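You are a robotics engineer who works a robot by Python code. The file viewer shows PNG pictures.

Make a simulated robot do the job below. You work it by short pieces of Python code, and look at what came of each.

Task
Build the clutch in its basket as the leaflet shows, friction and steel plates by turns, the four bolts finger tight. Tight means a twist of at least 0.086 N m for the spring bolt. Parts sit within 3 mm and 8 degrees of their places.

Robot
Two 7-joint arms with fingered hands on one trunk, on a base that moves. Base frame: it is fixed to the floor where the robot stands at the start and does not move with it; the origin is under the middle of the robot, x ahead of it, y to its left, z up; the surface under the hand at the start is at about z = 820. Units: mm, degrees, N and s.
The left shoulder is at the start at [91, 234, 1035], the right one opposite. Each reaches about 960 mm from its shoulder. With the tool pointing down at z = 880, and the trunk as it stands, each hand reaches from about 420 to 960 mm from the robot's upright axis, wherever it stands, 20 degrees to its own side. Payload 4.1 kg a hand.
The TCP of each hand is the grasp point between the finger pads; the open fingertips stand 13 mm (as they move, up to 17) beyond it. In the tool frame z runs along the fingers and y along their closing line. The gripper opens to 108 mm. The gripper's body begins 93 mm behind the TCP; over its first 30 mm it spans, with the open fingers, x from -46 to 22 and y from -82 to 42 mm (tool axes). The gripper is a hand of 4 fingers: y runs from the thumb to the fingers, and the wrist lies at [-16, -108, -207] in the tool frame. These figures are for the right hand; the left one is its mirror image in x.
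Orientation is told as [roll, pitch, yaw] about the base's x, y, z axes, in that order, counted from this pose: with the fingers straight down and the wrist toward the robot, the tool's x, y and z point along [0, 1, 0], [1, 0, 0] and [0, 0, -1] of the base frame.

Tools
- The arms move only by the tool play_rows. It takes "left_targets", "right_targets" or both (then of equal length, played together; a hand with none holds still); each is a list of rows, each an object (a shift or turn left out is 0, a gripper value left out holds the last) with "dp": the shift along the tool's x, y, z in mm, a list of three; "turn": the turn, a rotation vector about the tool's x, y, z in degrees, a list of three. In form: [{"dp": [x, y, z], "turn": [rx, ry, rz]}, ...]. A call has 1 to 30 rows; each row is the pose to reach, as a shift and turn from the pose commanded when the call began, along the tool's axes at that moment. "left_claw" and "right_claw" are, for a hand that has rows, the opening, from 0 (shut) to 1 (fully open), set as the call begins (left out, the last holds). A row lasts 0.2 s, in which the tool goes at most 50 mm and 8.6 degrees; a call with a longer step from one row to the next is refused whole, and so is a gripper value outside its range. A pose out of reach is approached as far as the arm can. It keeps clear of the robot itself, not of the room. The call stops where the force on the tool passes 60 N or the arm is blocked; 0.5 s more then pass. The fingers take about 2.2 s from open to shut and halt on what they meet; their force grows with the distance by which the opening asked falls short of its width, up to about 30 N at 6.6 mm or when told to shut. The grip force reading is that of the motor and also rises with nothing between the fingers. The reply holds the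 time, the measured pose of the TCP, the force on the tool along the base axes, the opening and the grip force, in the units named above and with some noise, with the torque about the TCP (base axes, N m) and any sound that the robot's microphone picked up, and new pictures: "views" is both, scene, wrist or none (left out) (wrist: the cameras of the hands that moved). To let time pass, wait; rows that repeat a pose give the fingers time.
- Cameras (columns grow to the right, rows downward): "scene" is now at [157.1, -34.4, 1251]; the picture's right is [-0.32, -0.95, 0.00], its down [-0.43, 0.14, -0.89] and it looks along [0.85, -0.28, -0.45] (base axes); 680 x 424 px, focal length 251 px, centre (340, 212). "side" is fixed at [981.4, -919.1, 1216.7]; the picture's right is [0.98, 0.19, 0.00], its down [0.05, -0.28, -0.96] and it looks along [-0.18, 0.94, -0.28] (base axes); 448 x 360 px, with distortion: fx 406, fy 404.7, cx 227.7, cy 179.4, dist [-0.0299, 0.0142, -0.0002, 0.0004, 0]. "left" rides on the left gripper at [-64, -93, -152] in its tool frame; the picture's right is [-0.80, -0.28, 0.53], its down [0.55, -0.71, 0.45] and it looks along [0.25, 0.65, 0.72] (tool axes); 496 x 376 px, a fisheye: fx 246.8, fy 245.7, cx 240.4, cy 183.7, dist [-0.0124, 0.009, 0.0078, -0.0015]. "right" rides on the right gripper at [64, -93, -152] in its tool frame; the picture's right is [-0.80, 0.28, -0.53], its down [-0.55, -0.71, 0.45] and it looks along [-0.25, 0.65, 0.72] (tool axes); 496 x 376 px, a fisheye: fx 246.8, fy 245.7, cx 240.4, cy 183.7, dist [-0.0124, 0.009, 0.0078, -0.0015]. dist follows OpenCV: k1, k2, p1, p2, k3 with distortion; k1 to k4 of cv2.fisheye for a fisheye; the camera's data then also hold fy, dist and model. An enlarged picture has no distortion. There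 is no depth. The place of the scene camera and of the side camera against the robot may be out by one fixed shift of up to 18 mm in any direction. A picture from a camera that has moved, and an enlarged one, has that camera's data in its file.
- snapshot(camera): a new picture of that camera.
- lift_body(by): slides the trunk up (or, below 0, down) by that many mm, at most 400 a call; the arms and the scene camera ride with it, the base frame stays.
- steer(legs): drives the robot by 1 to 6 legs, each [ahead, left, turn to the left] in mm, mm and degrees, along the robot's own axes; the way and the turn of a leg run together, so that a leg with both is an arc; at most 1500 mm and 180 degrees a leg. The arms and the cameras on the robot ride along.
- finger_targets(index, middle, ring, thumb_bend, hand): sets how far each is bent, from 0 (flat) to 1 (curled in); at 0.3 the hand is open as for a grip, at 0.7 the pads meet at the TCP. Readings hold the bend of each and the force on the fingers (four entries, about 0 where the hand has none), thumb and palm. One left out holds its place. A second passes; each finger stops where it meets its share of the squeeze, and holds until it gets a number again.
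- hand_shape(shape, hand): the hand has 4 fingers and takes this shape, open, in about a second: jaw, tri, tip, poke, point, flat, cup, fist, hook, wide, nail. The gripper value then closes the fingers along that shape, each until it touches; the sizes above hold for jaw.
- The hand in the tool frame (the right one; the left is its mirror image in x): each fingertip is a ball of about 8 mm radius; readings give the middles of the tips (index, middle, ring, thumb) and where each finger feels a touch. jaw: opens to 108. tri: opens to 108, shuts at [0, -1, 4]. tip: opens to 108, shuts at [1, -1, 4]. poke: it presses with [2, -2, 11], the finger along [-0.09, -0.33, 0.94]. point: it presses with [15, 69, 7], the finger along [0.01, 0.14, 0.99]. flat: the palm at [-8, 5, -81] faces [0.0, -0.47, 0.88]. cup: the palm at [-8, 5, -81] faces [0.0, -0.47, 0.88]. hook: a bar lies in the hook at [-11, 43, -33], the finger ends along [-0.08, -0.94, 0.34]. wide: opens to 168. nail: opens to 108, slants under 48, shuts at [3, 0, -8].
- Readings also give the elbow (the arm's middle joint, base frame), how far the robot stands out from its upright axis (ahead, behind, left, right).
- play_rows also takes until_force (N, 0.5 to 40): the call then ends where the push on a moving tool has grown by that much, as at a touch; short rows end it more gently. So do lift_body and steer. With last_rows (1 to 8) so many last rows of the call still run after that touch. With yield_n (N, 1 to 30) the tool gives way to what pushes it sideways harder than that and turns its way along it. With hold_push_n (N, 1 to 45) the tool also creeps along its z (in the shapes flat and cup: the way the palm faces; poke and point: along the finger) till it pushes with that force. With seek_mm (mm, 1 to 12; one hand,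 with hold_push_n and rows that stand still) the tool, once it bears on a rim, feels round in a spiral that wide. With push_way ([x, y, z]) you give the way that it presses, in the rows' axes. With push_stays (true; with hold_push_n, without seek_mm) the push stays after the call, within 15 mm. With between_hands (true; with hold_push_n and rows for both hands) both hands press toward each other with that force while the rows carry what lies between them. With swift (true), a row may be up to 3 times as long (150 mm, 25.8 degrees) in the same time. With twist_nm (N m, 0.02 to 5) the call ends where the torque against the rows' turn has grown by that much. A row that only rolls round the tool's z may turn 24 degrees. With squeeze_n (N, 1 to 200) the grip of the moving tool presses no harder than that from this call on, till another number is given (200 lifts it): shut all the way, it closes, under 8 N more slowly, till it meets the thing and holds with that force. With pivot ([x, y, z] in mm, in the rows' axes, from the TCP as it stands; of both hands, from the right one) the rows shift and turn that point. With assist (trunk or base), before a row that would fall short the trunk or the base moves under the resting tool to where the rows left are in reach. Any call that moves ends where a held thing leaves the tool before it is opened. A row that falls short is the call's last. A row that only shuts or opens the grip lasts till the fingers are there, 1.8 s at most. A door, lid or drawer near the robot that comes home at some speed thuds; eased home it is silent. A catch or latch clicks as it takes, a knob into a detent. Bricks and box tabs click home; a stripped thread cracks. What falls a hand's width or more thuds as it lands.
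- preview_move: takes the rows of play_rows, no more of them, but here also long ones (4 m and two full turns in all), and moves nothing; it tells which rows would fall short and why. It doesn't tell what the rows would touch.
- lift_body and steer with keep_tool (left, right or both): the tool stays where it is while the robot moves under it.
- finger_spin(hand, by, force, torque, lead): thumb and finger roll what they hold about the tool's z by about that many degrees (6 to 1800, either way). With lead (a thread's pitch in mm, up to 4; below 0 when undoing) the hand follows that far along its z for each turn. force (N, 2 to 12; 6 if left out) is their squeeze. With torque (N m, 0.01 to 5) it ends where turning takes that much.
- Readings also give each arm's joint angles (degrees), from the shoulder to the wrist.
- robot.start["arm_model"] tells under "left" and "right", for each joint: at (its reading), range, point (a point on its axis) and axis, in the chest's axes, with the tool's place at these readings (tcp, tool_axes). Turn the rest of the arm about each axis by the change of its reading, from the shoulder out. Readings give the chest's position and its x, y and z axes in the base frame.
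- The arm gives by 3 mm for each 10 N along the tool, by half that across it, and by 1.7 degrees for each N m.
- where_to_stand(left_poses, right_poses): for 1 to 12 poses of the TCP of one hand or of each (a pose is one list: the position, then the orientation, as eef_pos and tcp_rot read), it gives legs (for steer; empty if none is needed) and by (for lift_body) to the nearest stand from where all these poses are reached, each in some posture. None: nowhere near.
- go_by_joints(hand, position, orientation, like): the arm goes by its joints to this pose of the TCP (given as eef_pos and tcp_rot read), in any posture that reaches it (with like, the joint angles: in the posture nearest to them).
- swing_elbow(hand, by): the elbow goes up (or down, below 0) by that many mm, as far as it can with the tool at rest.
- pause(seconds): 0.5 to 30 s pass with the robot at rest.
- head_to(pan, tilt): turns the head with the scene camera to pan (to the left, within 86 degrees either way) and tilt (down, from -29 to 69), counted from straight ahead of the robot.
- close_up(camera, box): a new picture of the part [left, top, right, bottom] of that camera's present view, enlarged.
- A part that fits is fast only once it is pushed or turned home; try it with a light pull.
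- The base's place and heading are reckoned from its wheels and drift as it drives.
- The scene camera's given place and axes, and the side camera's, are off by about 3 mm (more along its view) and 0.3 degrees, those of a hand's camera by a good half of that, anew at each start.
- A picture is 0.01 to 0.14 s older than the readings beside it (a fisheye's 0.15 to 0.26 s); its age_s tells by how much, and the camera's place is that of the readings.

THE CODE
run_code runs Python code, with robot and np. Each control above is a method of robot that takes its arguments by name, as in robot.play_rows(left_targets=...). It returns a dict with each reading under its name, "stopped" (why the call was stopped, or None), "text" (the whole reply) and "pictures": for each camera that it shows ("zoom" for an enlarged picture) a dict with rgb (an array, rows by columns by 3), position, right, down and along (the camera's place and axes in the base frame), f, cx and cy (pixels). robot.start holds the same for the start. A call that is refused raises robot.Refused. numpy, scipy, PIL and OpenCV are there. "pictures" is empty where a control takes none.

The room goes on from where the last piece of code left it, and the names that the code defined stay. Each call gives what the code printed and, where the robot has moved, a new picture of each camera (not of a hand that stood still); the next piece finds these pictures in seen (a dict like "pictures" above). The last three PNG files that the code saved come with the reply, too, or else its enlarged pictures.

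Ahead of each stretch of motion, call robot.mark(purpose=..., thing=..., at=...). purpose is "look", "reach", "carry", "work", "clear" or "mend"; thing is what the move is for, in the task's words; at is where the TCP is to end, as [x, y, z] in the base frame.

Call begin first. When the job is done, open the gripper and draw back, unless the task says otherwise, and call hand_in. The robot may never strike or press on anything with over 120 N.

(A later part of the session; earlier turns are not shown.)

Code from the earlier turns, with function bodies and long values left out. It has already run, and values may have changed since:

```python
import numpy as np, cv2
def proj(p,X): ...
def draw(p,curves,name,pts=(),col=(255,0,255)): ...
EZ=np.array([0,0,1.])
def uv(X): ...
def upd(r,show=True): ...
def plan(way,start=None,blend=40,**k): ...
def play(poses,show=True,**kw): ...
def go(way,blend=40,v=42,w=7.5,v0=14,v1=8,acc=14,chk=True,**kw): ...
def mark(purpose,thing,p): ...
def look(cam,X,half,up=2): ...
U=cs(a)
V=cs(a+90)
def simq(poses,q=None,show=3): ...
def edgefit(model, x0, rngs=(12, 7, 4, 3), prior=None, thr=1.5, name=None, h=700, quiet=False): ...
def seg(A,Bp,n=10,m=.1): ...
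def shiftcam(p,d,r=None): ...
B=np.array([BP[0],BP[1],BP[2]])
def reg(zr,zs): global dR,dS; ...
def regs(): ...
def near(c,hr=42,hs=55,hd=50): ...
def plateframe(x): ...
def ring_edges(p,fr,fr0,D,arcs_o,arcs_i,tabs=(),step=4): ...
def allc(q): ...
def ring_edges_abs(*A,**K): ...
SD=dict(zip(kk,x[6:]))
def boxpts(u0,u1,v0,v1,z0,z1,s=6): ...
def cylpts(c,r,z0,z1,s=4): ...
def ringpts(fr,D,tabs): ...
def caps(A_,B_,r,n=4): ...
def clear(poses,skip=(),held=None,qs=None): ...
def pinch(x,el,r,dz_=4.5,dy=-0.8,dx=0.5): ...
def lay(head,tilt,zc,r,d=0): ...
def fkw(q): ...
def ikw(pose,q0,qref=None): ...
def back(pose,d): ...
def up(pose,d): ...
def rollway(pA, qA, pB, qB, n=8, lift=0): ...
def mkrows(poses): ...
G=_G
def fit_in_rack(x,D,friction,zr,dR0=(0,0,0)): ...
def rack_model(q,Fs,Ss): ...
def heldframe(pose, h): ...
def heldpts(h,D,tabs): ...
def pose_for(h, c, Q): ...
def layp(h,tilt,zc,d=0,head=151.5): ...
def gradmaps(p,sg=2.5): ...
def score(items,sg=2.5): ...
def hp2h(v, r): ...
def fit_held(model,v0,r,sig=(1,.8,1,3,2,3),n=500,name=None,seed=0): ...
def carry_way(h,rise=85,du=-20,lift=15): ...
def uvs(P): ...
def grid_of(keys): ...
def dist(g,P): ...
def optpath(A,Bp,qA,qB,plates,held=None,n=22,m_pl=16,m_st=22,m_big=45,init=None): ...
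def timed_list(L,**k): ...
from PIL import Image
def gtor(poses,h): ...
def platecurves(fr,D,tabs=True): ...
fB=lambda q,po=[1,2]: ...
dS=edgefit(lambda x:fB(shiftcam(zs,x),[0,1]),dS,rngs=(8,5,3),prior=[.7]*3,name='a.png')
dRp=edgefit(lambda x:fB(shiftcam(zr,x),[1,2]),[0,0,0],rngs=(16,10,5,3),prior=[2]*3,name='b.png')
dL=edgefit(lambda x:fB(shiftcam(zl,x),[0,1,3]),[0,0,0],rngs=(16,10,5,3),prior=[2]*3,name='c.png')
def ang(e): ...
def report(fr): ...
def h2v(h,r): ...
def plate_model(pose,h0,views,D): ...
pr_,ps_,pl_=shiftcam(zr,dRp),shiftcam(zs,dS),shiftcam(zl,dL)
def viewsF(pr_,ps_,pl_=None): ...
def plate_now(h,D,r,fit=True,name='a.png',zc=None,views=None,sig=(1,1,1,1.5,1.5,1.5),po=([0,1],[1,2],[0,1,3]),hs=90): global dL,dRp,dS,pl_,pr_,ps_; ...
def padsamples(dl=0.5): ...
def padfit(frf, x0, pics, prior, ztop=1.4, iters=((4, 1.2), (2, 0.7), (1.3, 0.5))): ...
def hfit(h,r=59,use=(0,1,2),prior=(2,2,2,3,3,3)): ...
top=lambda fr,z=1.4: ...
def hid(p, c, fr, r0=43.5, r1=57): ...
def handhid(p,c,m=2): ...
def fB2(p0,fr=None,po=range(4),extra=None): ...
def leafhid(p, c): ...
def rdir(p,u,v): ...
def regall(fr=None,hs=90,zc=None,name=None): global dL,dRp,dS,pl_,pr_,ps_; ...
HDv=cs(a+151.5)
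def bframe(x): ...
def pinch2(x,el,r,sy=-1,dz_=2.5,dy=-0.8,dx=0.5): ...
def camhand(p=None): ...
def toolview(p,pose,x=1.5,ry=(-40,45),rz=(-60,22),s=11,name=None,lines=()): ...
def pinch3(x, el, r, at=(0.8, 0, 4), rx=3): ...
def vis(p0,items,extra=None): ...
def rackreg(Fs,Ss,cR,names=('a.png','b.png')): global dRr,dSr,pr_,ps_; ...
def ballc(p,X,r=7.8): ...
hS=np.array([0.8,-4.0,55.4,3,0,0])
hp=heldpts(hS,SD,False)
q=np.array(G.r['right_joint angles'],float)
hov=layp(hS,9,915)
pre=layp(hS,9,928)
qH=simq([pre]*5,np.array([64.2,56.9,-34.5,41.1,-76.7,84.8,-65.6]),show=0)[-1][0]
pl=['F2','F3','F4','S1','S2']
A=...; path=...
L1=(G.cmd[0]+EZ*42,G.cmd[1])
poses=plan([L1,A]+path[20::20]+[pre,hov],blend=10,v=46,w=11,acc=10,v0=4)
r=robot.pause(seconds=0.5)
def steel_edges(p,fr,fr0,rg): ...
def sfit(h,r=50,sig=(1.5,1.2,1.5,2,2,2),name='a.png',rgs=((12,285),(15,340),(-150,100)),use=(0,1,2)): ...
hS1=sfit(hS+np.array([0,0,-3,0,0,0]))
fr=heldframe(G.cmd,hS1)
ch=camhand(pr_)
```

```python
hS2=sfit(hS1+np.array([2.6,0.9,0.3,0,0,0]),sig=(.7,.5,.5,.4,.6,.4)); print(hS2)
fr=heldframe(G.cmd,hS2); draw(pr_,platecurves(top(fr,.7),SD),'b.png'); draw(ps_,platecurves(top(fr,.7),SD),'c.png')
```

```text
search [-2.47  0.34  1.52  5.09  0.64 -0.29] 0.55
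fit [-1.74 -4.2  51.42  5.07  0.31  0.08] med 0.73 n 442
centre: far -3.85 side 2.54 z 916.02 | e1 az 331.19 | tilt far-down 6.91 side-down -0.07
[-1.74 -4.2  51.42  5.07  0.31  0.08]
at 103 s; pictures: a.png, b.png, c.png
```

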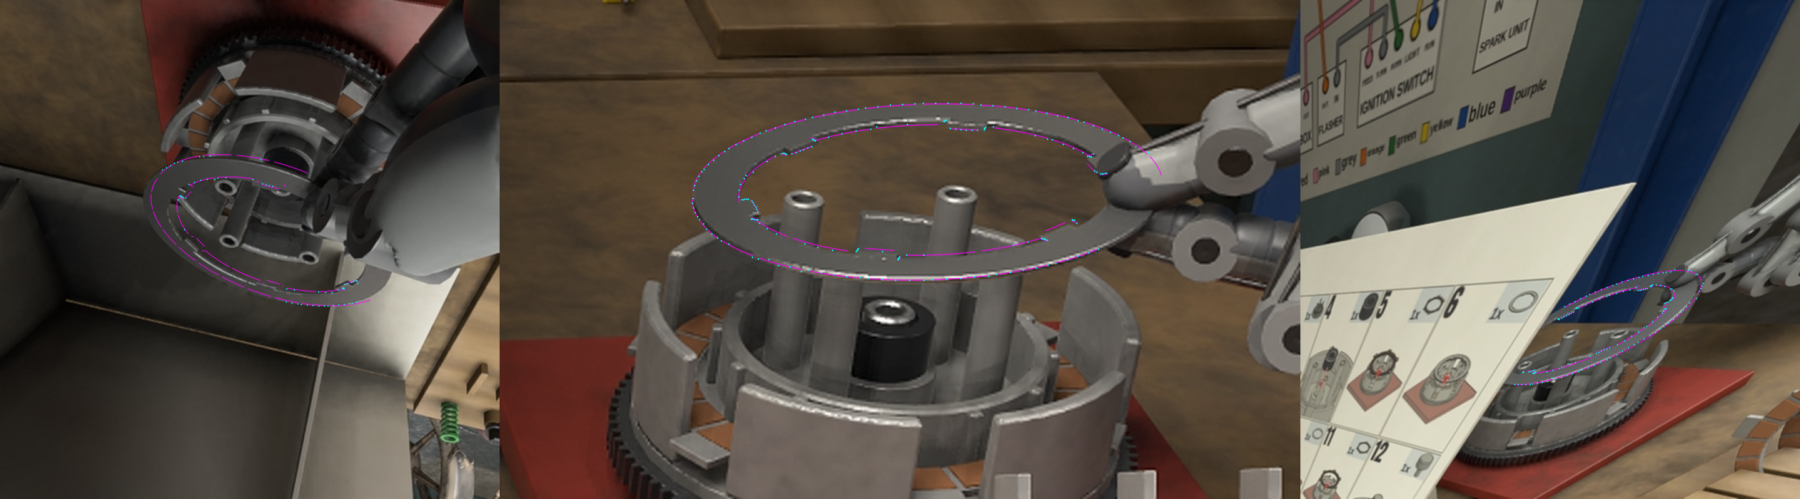

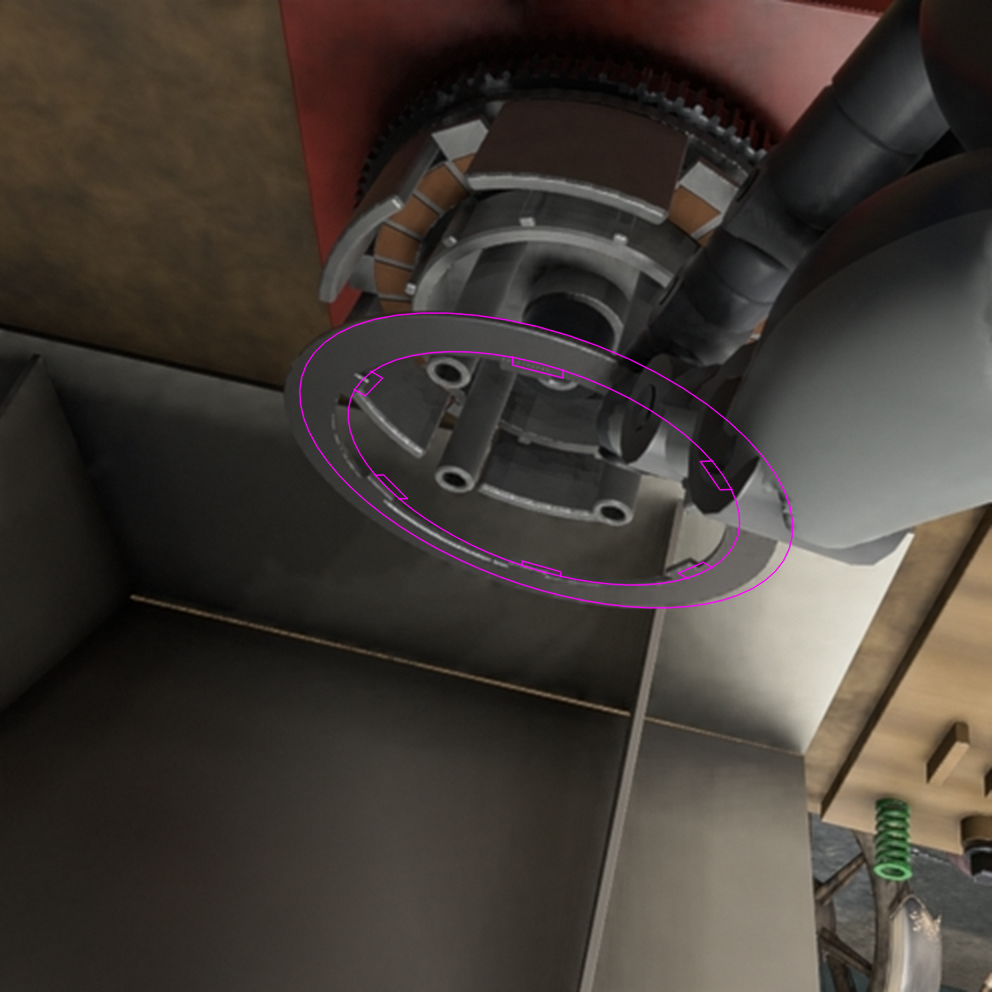

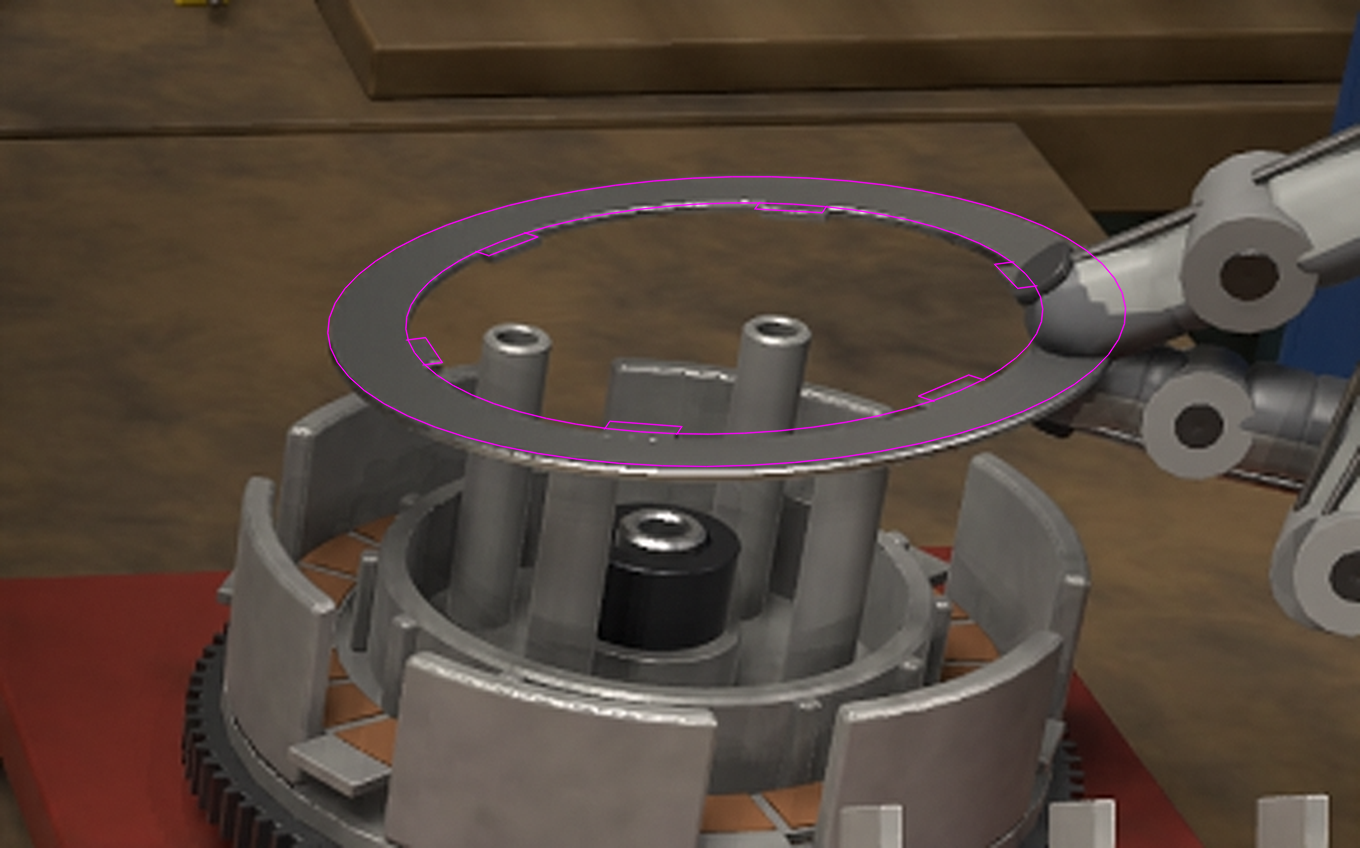

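```python
draw(pr_,fB2(pr_,fr),'a.png')
hS3=sfit(hS2+np.array([2.6,-0.5,0.3,0,0,0]),sig=(1,1,1,.4,.6,.4),use=(0,),name='b.png'); print(hS3)
draw(ps_,fB2(ps_,fr)+platecurves(top(heldframe(G.cmd,hS3),.7),SD),'c.png')
```

```text
search [-0.46 -1.11  3.53  5.15  0.73 -0.44] 0.8
fit [ 0.11 -5.47 53.75  5.11  1.37 -0.82] med 0.53 n 198
centre: far -1.31 side 0.69 z 916.78 | e1 az 330.16 | tilt far-down 6.88 side-down 0.88
[ 0.11 -5.47 53.75  5.11  1.37 -0.82]
at 103 s; pictures: a.png, b.png, c.png
```

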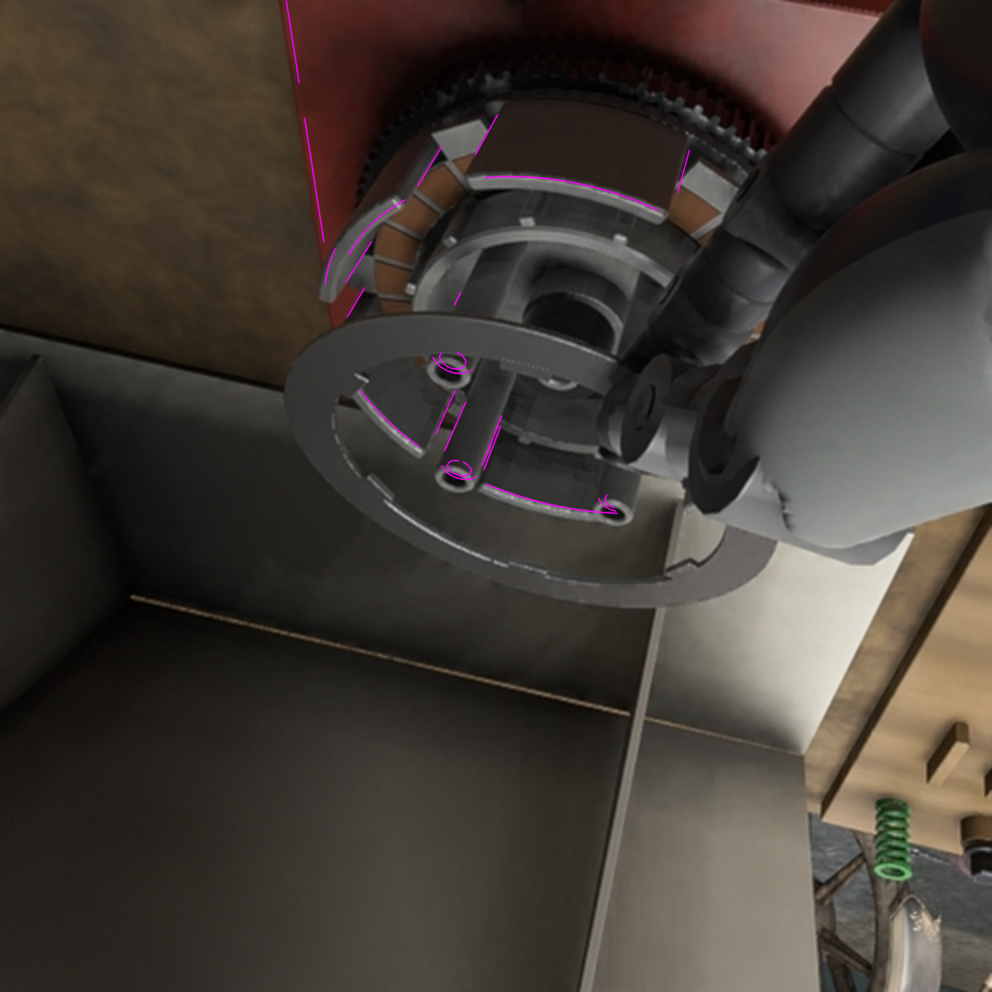

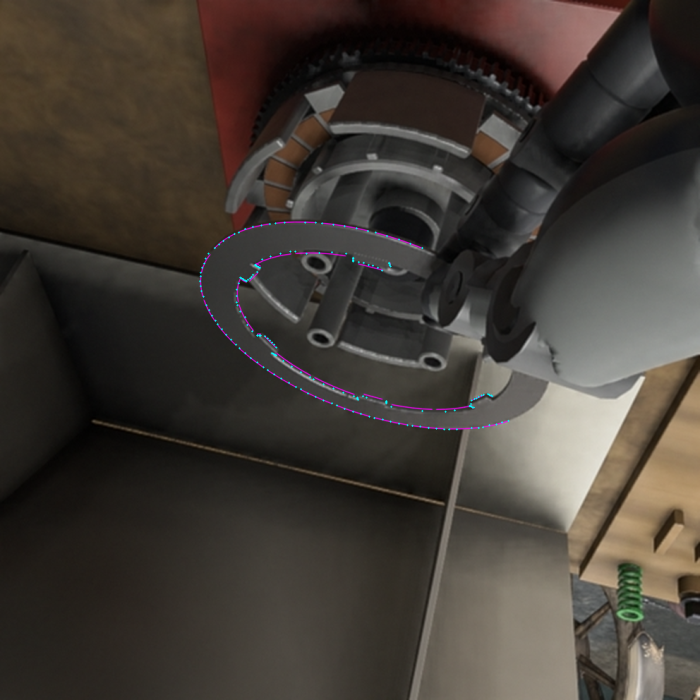

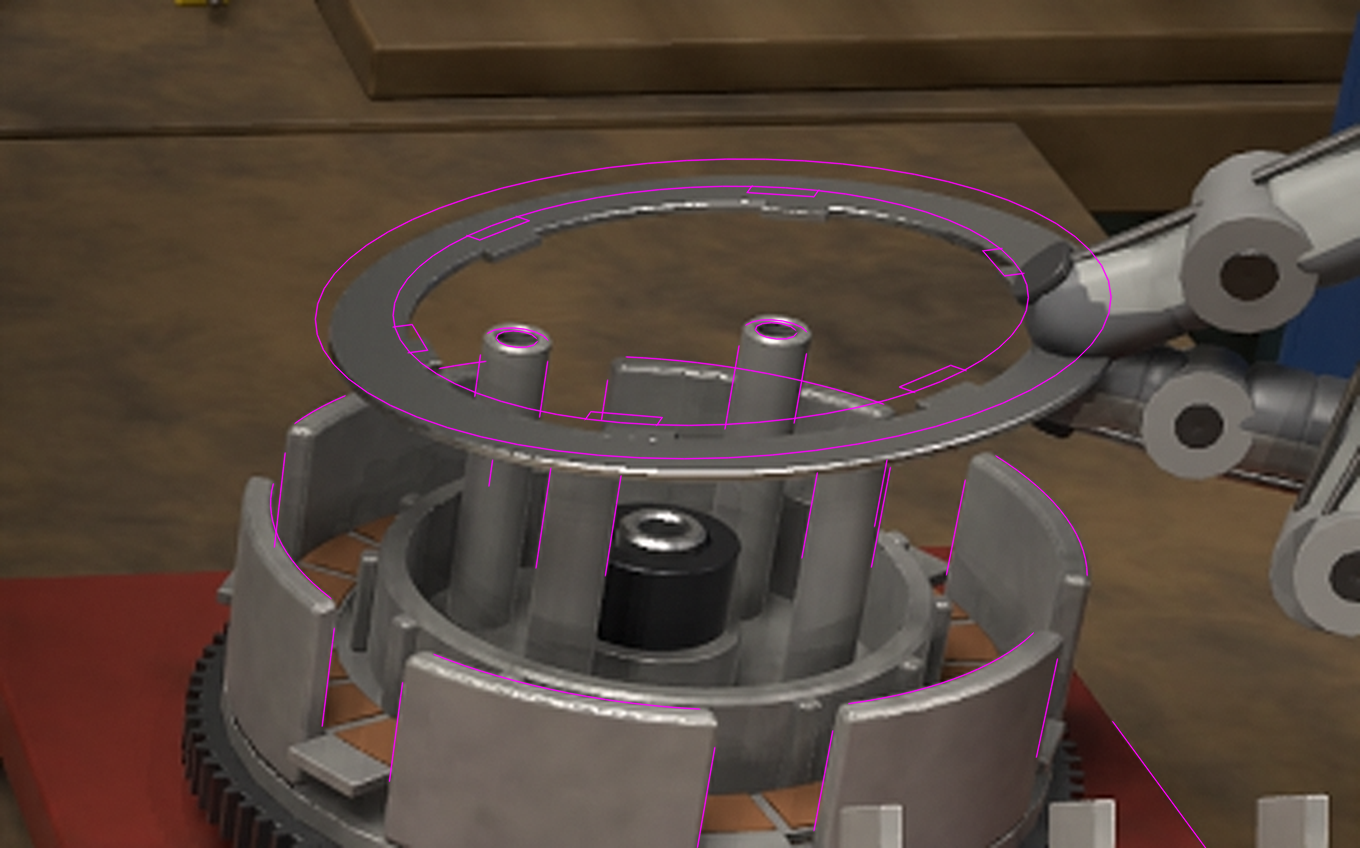

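```python
def gsearch(p,curves,rg=5,st=.35,sg=2.0,dep=(-2,0,2),wts=None,show=3):
    X=np.vstack(curves); Tn=np.vstack([np.gradient(c,axis=0) for c in curves]); w=np.concatenate([np.full(len(c),1. if wts is None else wts[i]) for i,c in enumerate(curves)])
    gx,gy=gradmaps(p,sg); H_,W_=gx.shape[:2]; res=[]
    q=proj(p,X); t=proj(p,X+.01*Tn)-q; t/=np.linalg.norm(t,axis=1)[:,None]+1e-12
    J=[proj(p,X-p[k])-q for k in ('right','down','along')]
    for d in dep:
        for u in np.arange(-rg,rg+.01,st):
            for v in np.arange(-rg,rg+.01,st):
                qq=q+u*J[0]+v*J[1]+d*J[2]; i=np.clip(np.round(qq[:,1]).astype(int),0,H_-1); j=np.clip(np.round(qq[:,0]).astype(int),0,W_-1)
                gn=np.linalg.norm(gx[i,j]*t[:,1:]-gy[i,j]*t[:,:1],axis=1); gt=np.linalg.norm(gx[i,j]*t[:,:1]+gy[i,j]*t[:,1:],axis=1)
                res.append(((np.minimum(np.maximum(gn-gt,0),7/sg)*w).sum()/w.sum()*sg/7,u,v,d))
    res=np.array(res); res=res[np.argsort(-res[:,0])]; b=res[0]; oth=res[np.hypot(res[:,1]-b[1],res[:,2]-b[2])>1.1][0]
    if show: print('gsearch',b.round(2),'next',oth.round(2))
    return b[1]*p['right']+b[2]*p['down']+b[3]*p['along']
def regR(zr,cv_,name=None):
    x=gsearch(zr,cv_,wts=[2.5 if np.ptp(c,axis=0).max()<11 else 1 for c in cv_])
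    x=edgefit(lambda x:[(shiftcam(zr,x),c) for c in cv_],x,rngs=(4,3),prior=[2]*3,quiet=True)
    return edgefit(lambda x:[(shiftcam(zr,x[:3],x[3:]),c) for c in cv_],np.r_[x,0,0,0],rngs=(3,3),prior=[2]*3+[.3]*3,name=name,h=900)
def regall(fr=None,hs=90,zc=None,name=None):
    global dS,dRp,dL,pr_,ps_,pl_
    cC=np.r_[B[:2],zc or 885]
    zr=look('right',cC,95,2); zs=look('scene',cC,hs,2); zl=look('left',cC,100,2)
    cv_=fB2(shiftcam(zs,dS),fr); dS=edgefit(lambda x:[(shiftcam(zs,x),c) for c in cv_],dS,rngs=(8,5,3),prior=[1]*3,quiet=True)
    cv_=fB2(shiftcam(zl,dL),fr,extra=leafhid); dL=edgefit(lambda x:[(shiftcam(zl,x),c) for c in cv_],dL,rngs=(8,5,3),prior=[1]*3,quiet=True)
    dRp=regR(zr,fB2(zr,fr),name)
    pr_,ps_,pl_=shiftcam(zr,dRp[:3],dRp[3:]),shiftcam(zs,dS),shiftcam(zl,dL)
    ch=camhand(pr_); print('dS',dS,'dL',dL,'camhand-cmd',G.cmd[1].T@(ch[0]-G.cmd[0]))
regall(fr,zc=898,hs=100,name='b.png')
hS2=sfit(hS2+np.array([1,0.4,0,0,0,0]),sig=(1,.7,.7,.4,.8,.5)); print(hS2)
```

```text
gsearch [ 0.9  1.3 -2.9  2. ] next [ 0.83  2.35 -3.25  0.  ]
fit [ 1.38 -1.53 -2.6  -0.1   0.14 -0.  ] med 0.4 n 196
dS [ 0.44  0.02 -0.41] dL [-0.32  1.37 -2.28] camhand-cmd [ 1.86  4.81 -1.  ]
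search [ 0.15  1.57  2.31  5.21  0.64 -0.37] 0.75
fit [ 0.87 -2.86 52.04  5.38  1.09 -0.42] med 0.47 n 587
centre: far -3.52 side -0.07 z 914.58 | e1 az 330.42 | tilt far-down 6.61 side-down 0.47
[ 0.87 -2.86 52.04  5.38  1.09 -0.42]
at 103 s; pictures: b.png, a.png
```

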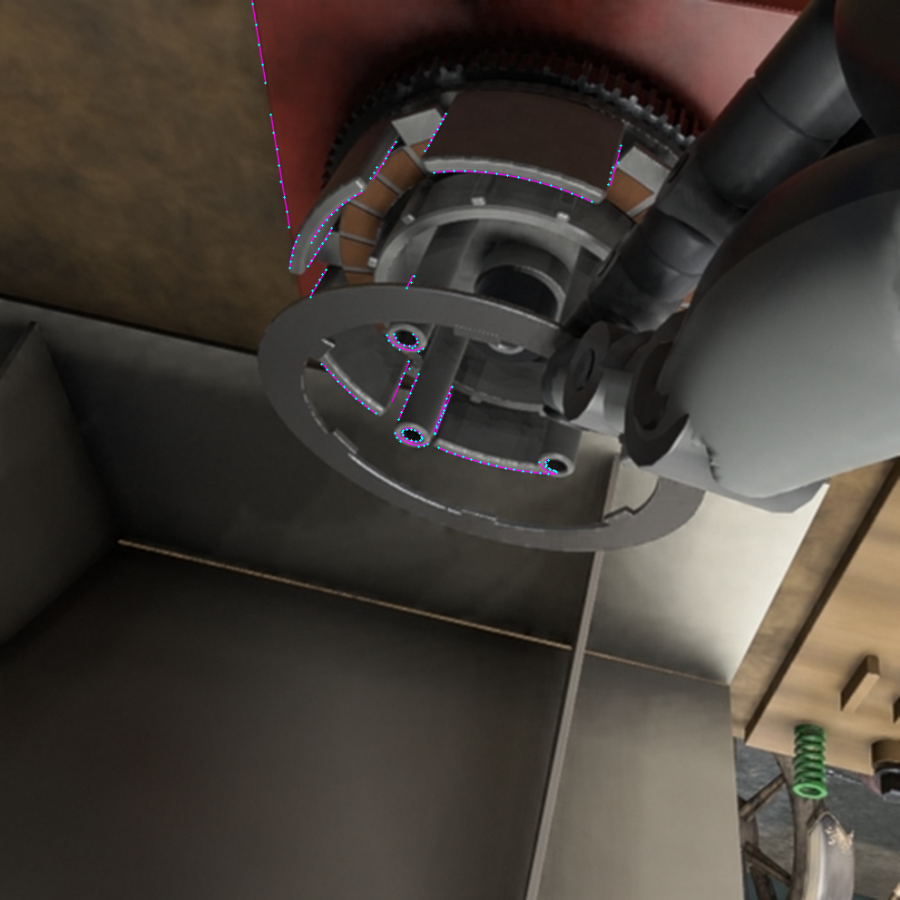

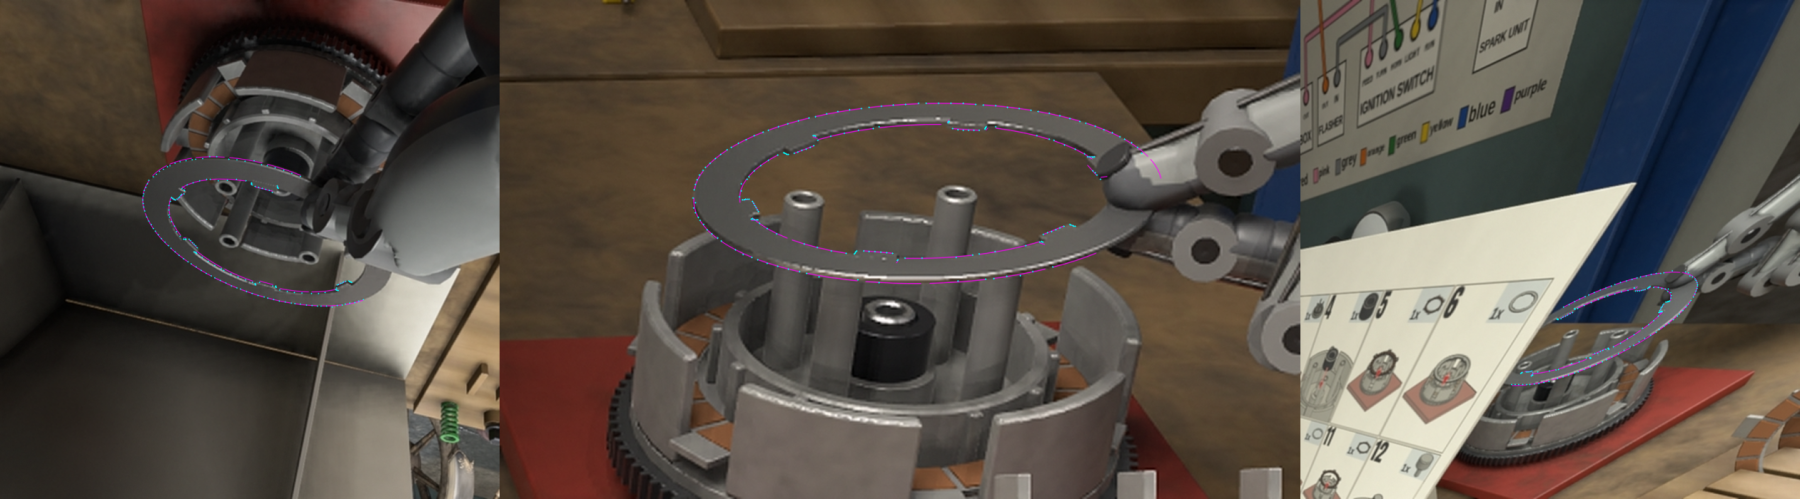

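```python
T0=layp(hS2,9.5,900,0.4,148.6); T1=layp(hS2,9.5,886,0.4,148.6); T2=layp(hS2,9.5,872.6,0.4,148.6)
print(uv(T2[0]))
mark('carry','steel plate 1',T2[0])
r=go([T0,T1,T2],blend=5,v=5,v0=4,v1=3,acc=3,until_force=5)
r=robot.pause(seconds=0.5); upd(r)
fr=heldframe(G.cmd,hS2); regall(fr,zc=878)
hS3=sfit(hS2,sig=None,rgs=((12,120),(-110,75),(-150,100)),use=(0,1))
fr=heldframe(G.cmd,hS3); draw(pr_,platecurves(top(fr,.7),SD),'b.png'); Image.fromarray(ps_['rgb']).save('c.png')
```

```text
[427.7  452.62 883.21]
t 105.3 stop None | uv [428.85 453.43 882.6 ] rpy [ -2.9   74.9  -33.31] F [-0.5, -0.1, -0.3] M [0.0, -0.06, 0.01] w 0.0 ff [27.7, 0.1, 0.2, 0.1, 27.2, 0.0]
   tips [[2.3, 5.1, 4.9], [-9.9, -1.6, -63.2], [-27.3, -4.4, -71.3], [2.1, -5.3, 2.9]] q [60.9, 57.1, -37.2, 47.2, -78.7, 78.0, -58.8] elb [603.  29. 974.] chest z 1016.5
   >> right_touch: [[2.3, 0.5, 4.3], -, -, [1.6, -0.8, 2.9]] | right joints allow a turn about the tool's z of: [30.0, -90.0]
t 105.8 stop None | uv [428.93 453.49 882.9 ] rpy [ -2.8   75.   -33.21] F [-0.6, -0.3, -0.3] M [-0.04, 0.01, 0.0] w 0.0 ff [27.7, 0.0, 0.1, 0.0, 27.2, 0.0]
   tips [[2.3, 5.1, 4.9], [-9.9, -1.6, -63.2], [-27.3, -4.4, -71.3], [2.1, -5.3, 2.9]] q [60.9, 57.1, -37.2, 47.2, -78.7, 78.0, -58.8] elb [603.  29. 974.] chest z 1016.5
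   >> right_mean force: [0.09, -0.21, -0.57] | right_touch: [[2.2, 0.7, 3.9], -, -, [1.9, -1.1, 3.4]]
gsearch [ 0.89  2.35 -0.45  0.  ] next [0.85 2.   0.6  2.  ]
fit [ 0.13 -1.56 -0.17 -0.15  0.23  0.15] med 0.54 n 289
dS [ 0.31  0.05 -0.56] dL [-0.12  1.23 -2.23] camhand-cmd [2.54 3.3  0.31]
fit [ 0.71 -2.97 52.93  5.19  0.74 -0.41] med 0.6 n 158
centre: far 1.29 side 0.12 z 872.48 | e1 az 328.96 | tilt far-down 9.63 side-down -0.52
at 106 s; pictures: scene, right, side, a.png, b.png, c.png
```

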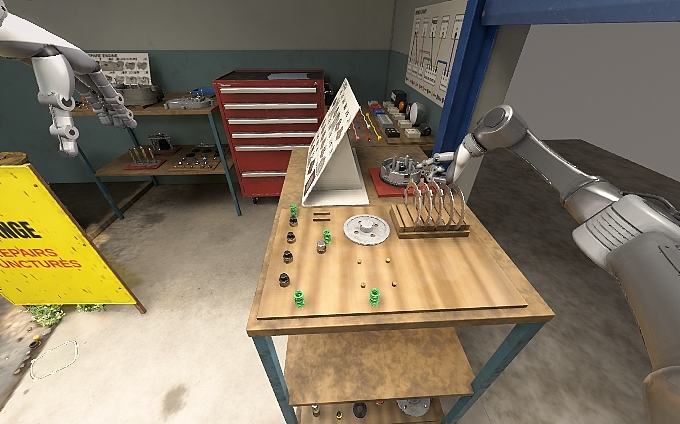

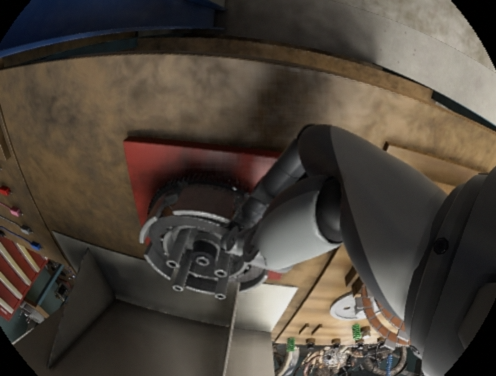

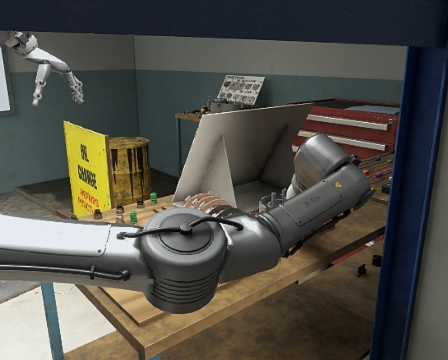

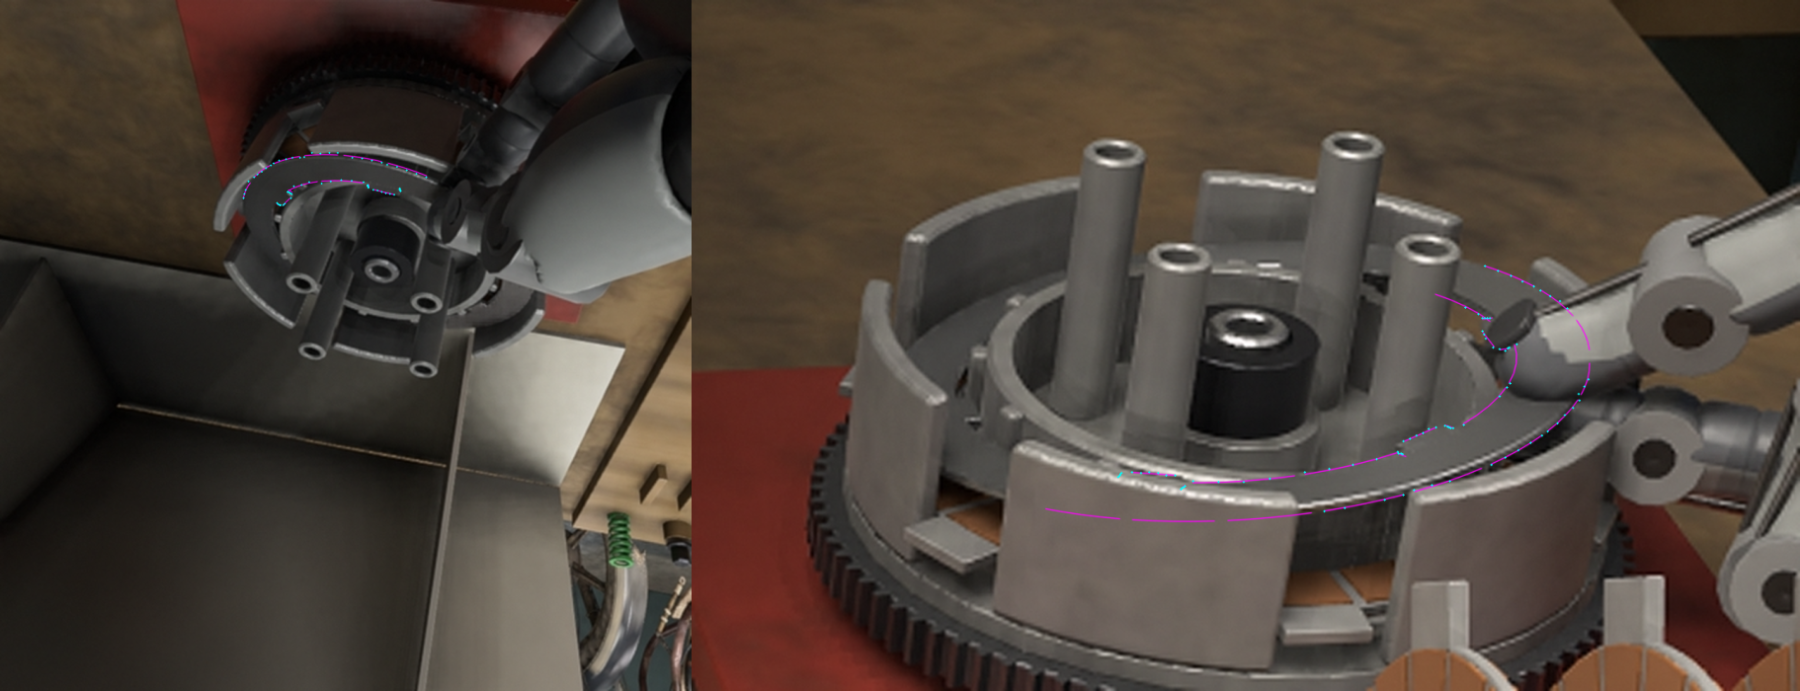

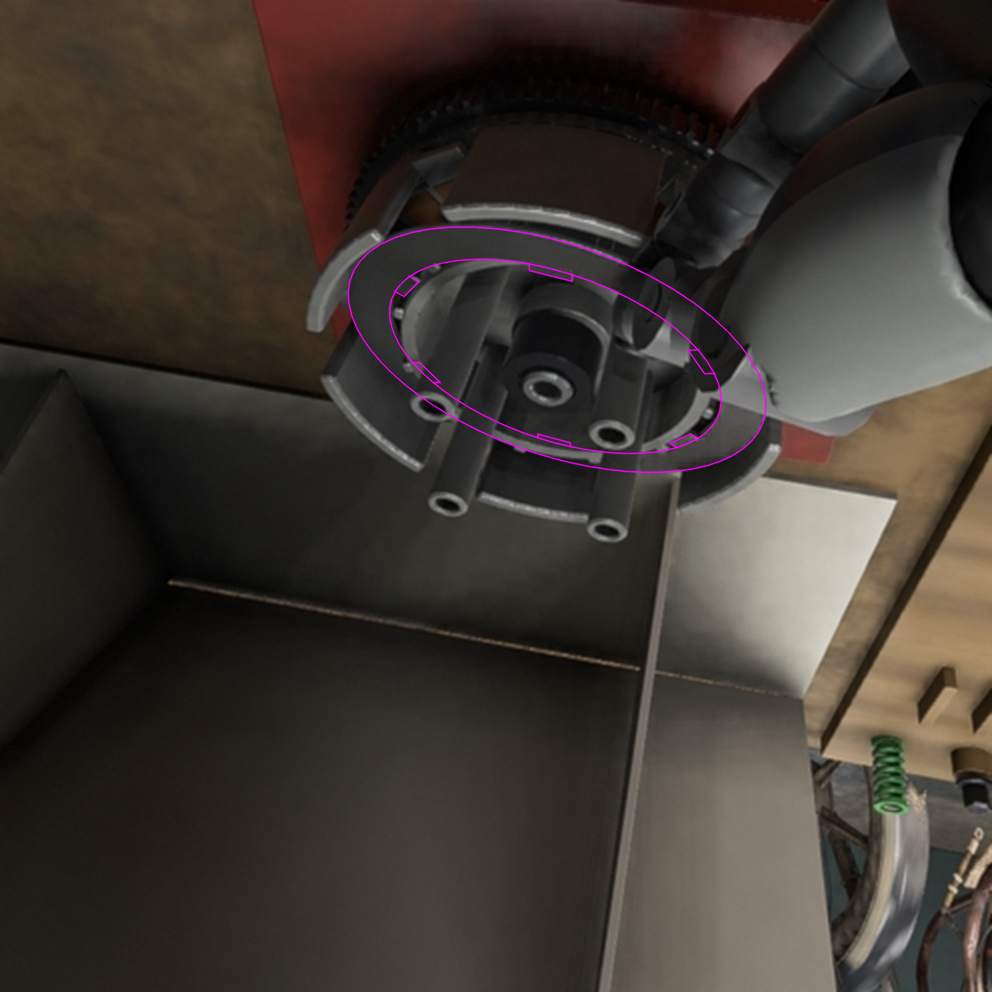

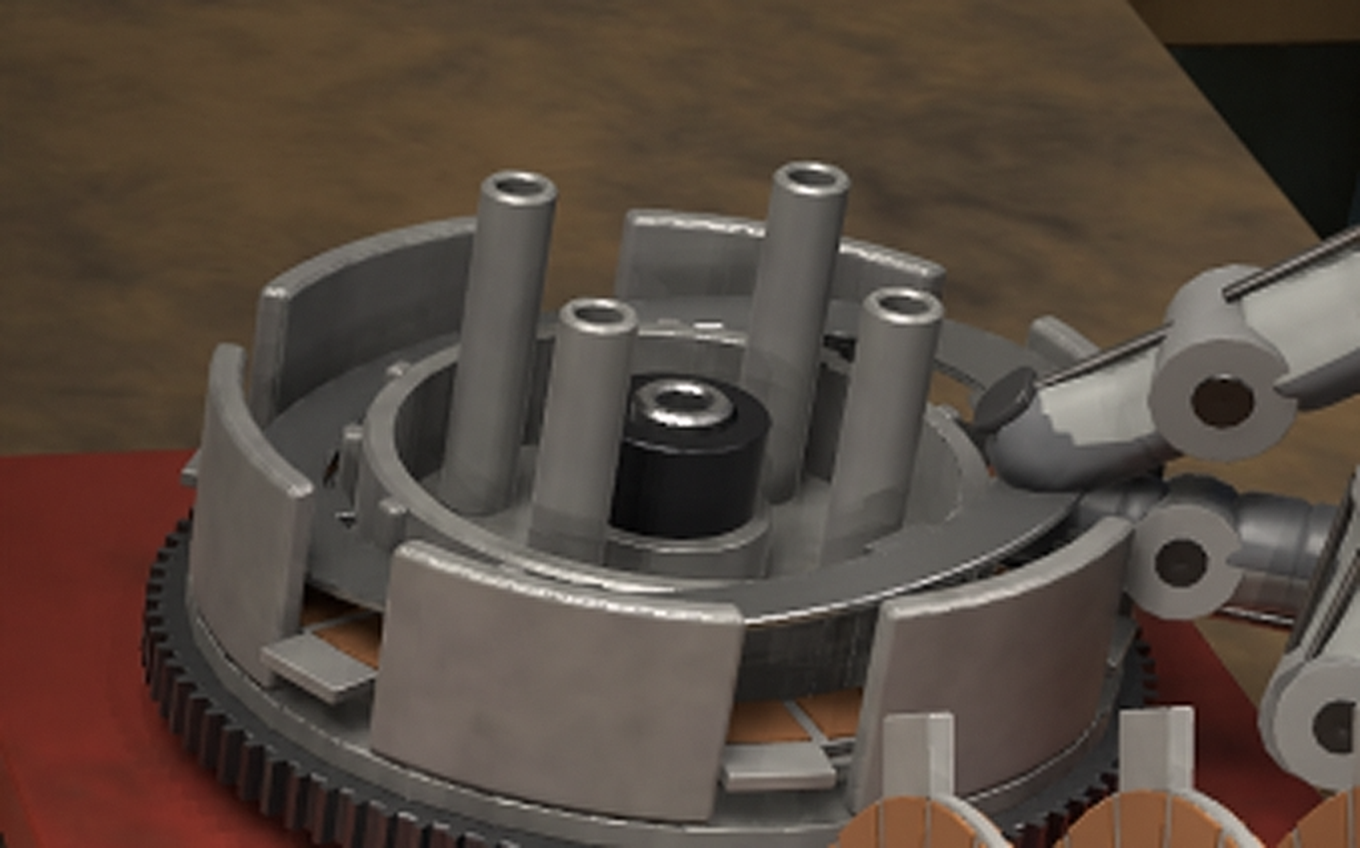

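```python
def release(dz0=1.0,d0=0.8,out=(8,26,38),claw=0.085):
    P0=(G.cmd[0]+EZ*dz0-HDv*d0,G.cmd[1])
    poses=[P0,P0]+[(P0[0]-HDv*s+EZ*max(0,s-26)*.3,P0[1]) for s in out]
    r=play(poses,right_claw=claw); r=robot.pause(seconds=0.5); upd(r)
mark('clear','steel plate 1',G.cmd[0]-HDv*38)
release()
regall(None,zc=870)
Image.fromarray(pr_['rgb']).save('b.png'); Image.fromarray(ps_['rgb']).save('c.png')
```

```text
t 107.3 stop None | uv [462.29 433.3  887.6 ] rpy [ -2.6   74.9  -33.11] F [0.3, 0.0, -0.2] M [-0.01, 0.01, 0.0] w 10.4 ff [0.0, 0.0, 0.0, 0.1, 0.0, 0.0]
   tips [[0.7, 12.7, 5.0], [-9.0, -3.9, -55.4], [-27.9, -6.7, -61.7], [-0.2, -12.8, 3.2]] q [58.0, 61.1, -35.7, 49.8, -76.8, 79.2, -60.1] elb [629.   6. 976.] chest z 1016.5
   >> right joints allow a turn about the tool's z of: [30.0, -90.0]
t 107.8 stop None | uv [462.81 433.45 887.3 ] rpy [ -2.9   75.   -33.31] F [0.3, -0.3, 0.1] M [-0.01, -0.05, 0.0] w 9.5 ff [0.0, 0.1, 0.1, 0.1, 0.0, 0.1]
   tips [[1.0, 11.4, 4.9], [-8.3, -3.6, -52.1], [-27.4, -6.8, -59.7], [-0.2, -12.8, 3.2]] q [58.0, 61.0, -35.7, 49.6, -76.7, 79.3, -60.2] elb [628.   6. 975.] chest z 1016.5
   >> right_mean force: [0.11, -0.31, 0.1]
gsearch [ 0.88  1.3  -1.85  2.  ] next [ 0.86  2.   -2.9   0.  ]
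fit [ 0.39 -1.13 -2.59 -0.11  0.2  -0.04] med 0.6 n 329
dS [ 0.13 -0.21 -0.58] dL [-0.04  1.36 -2.47] camhand-cmd [ 2.4   3.33 -1.27]
at 108 s; pictures: scene, right, side, b.png, c.png
```

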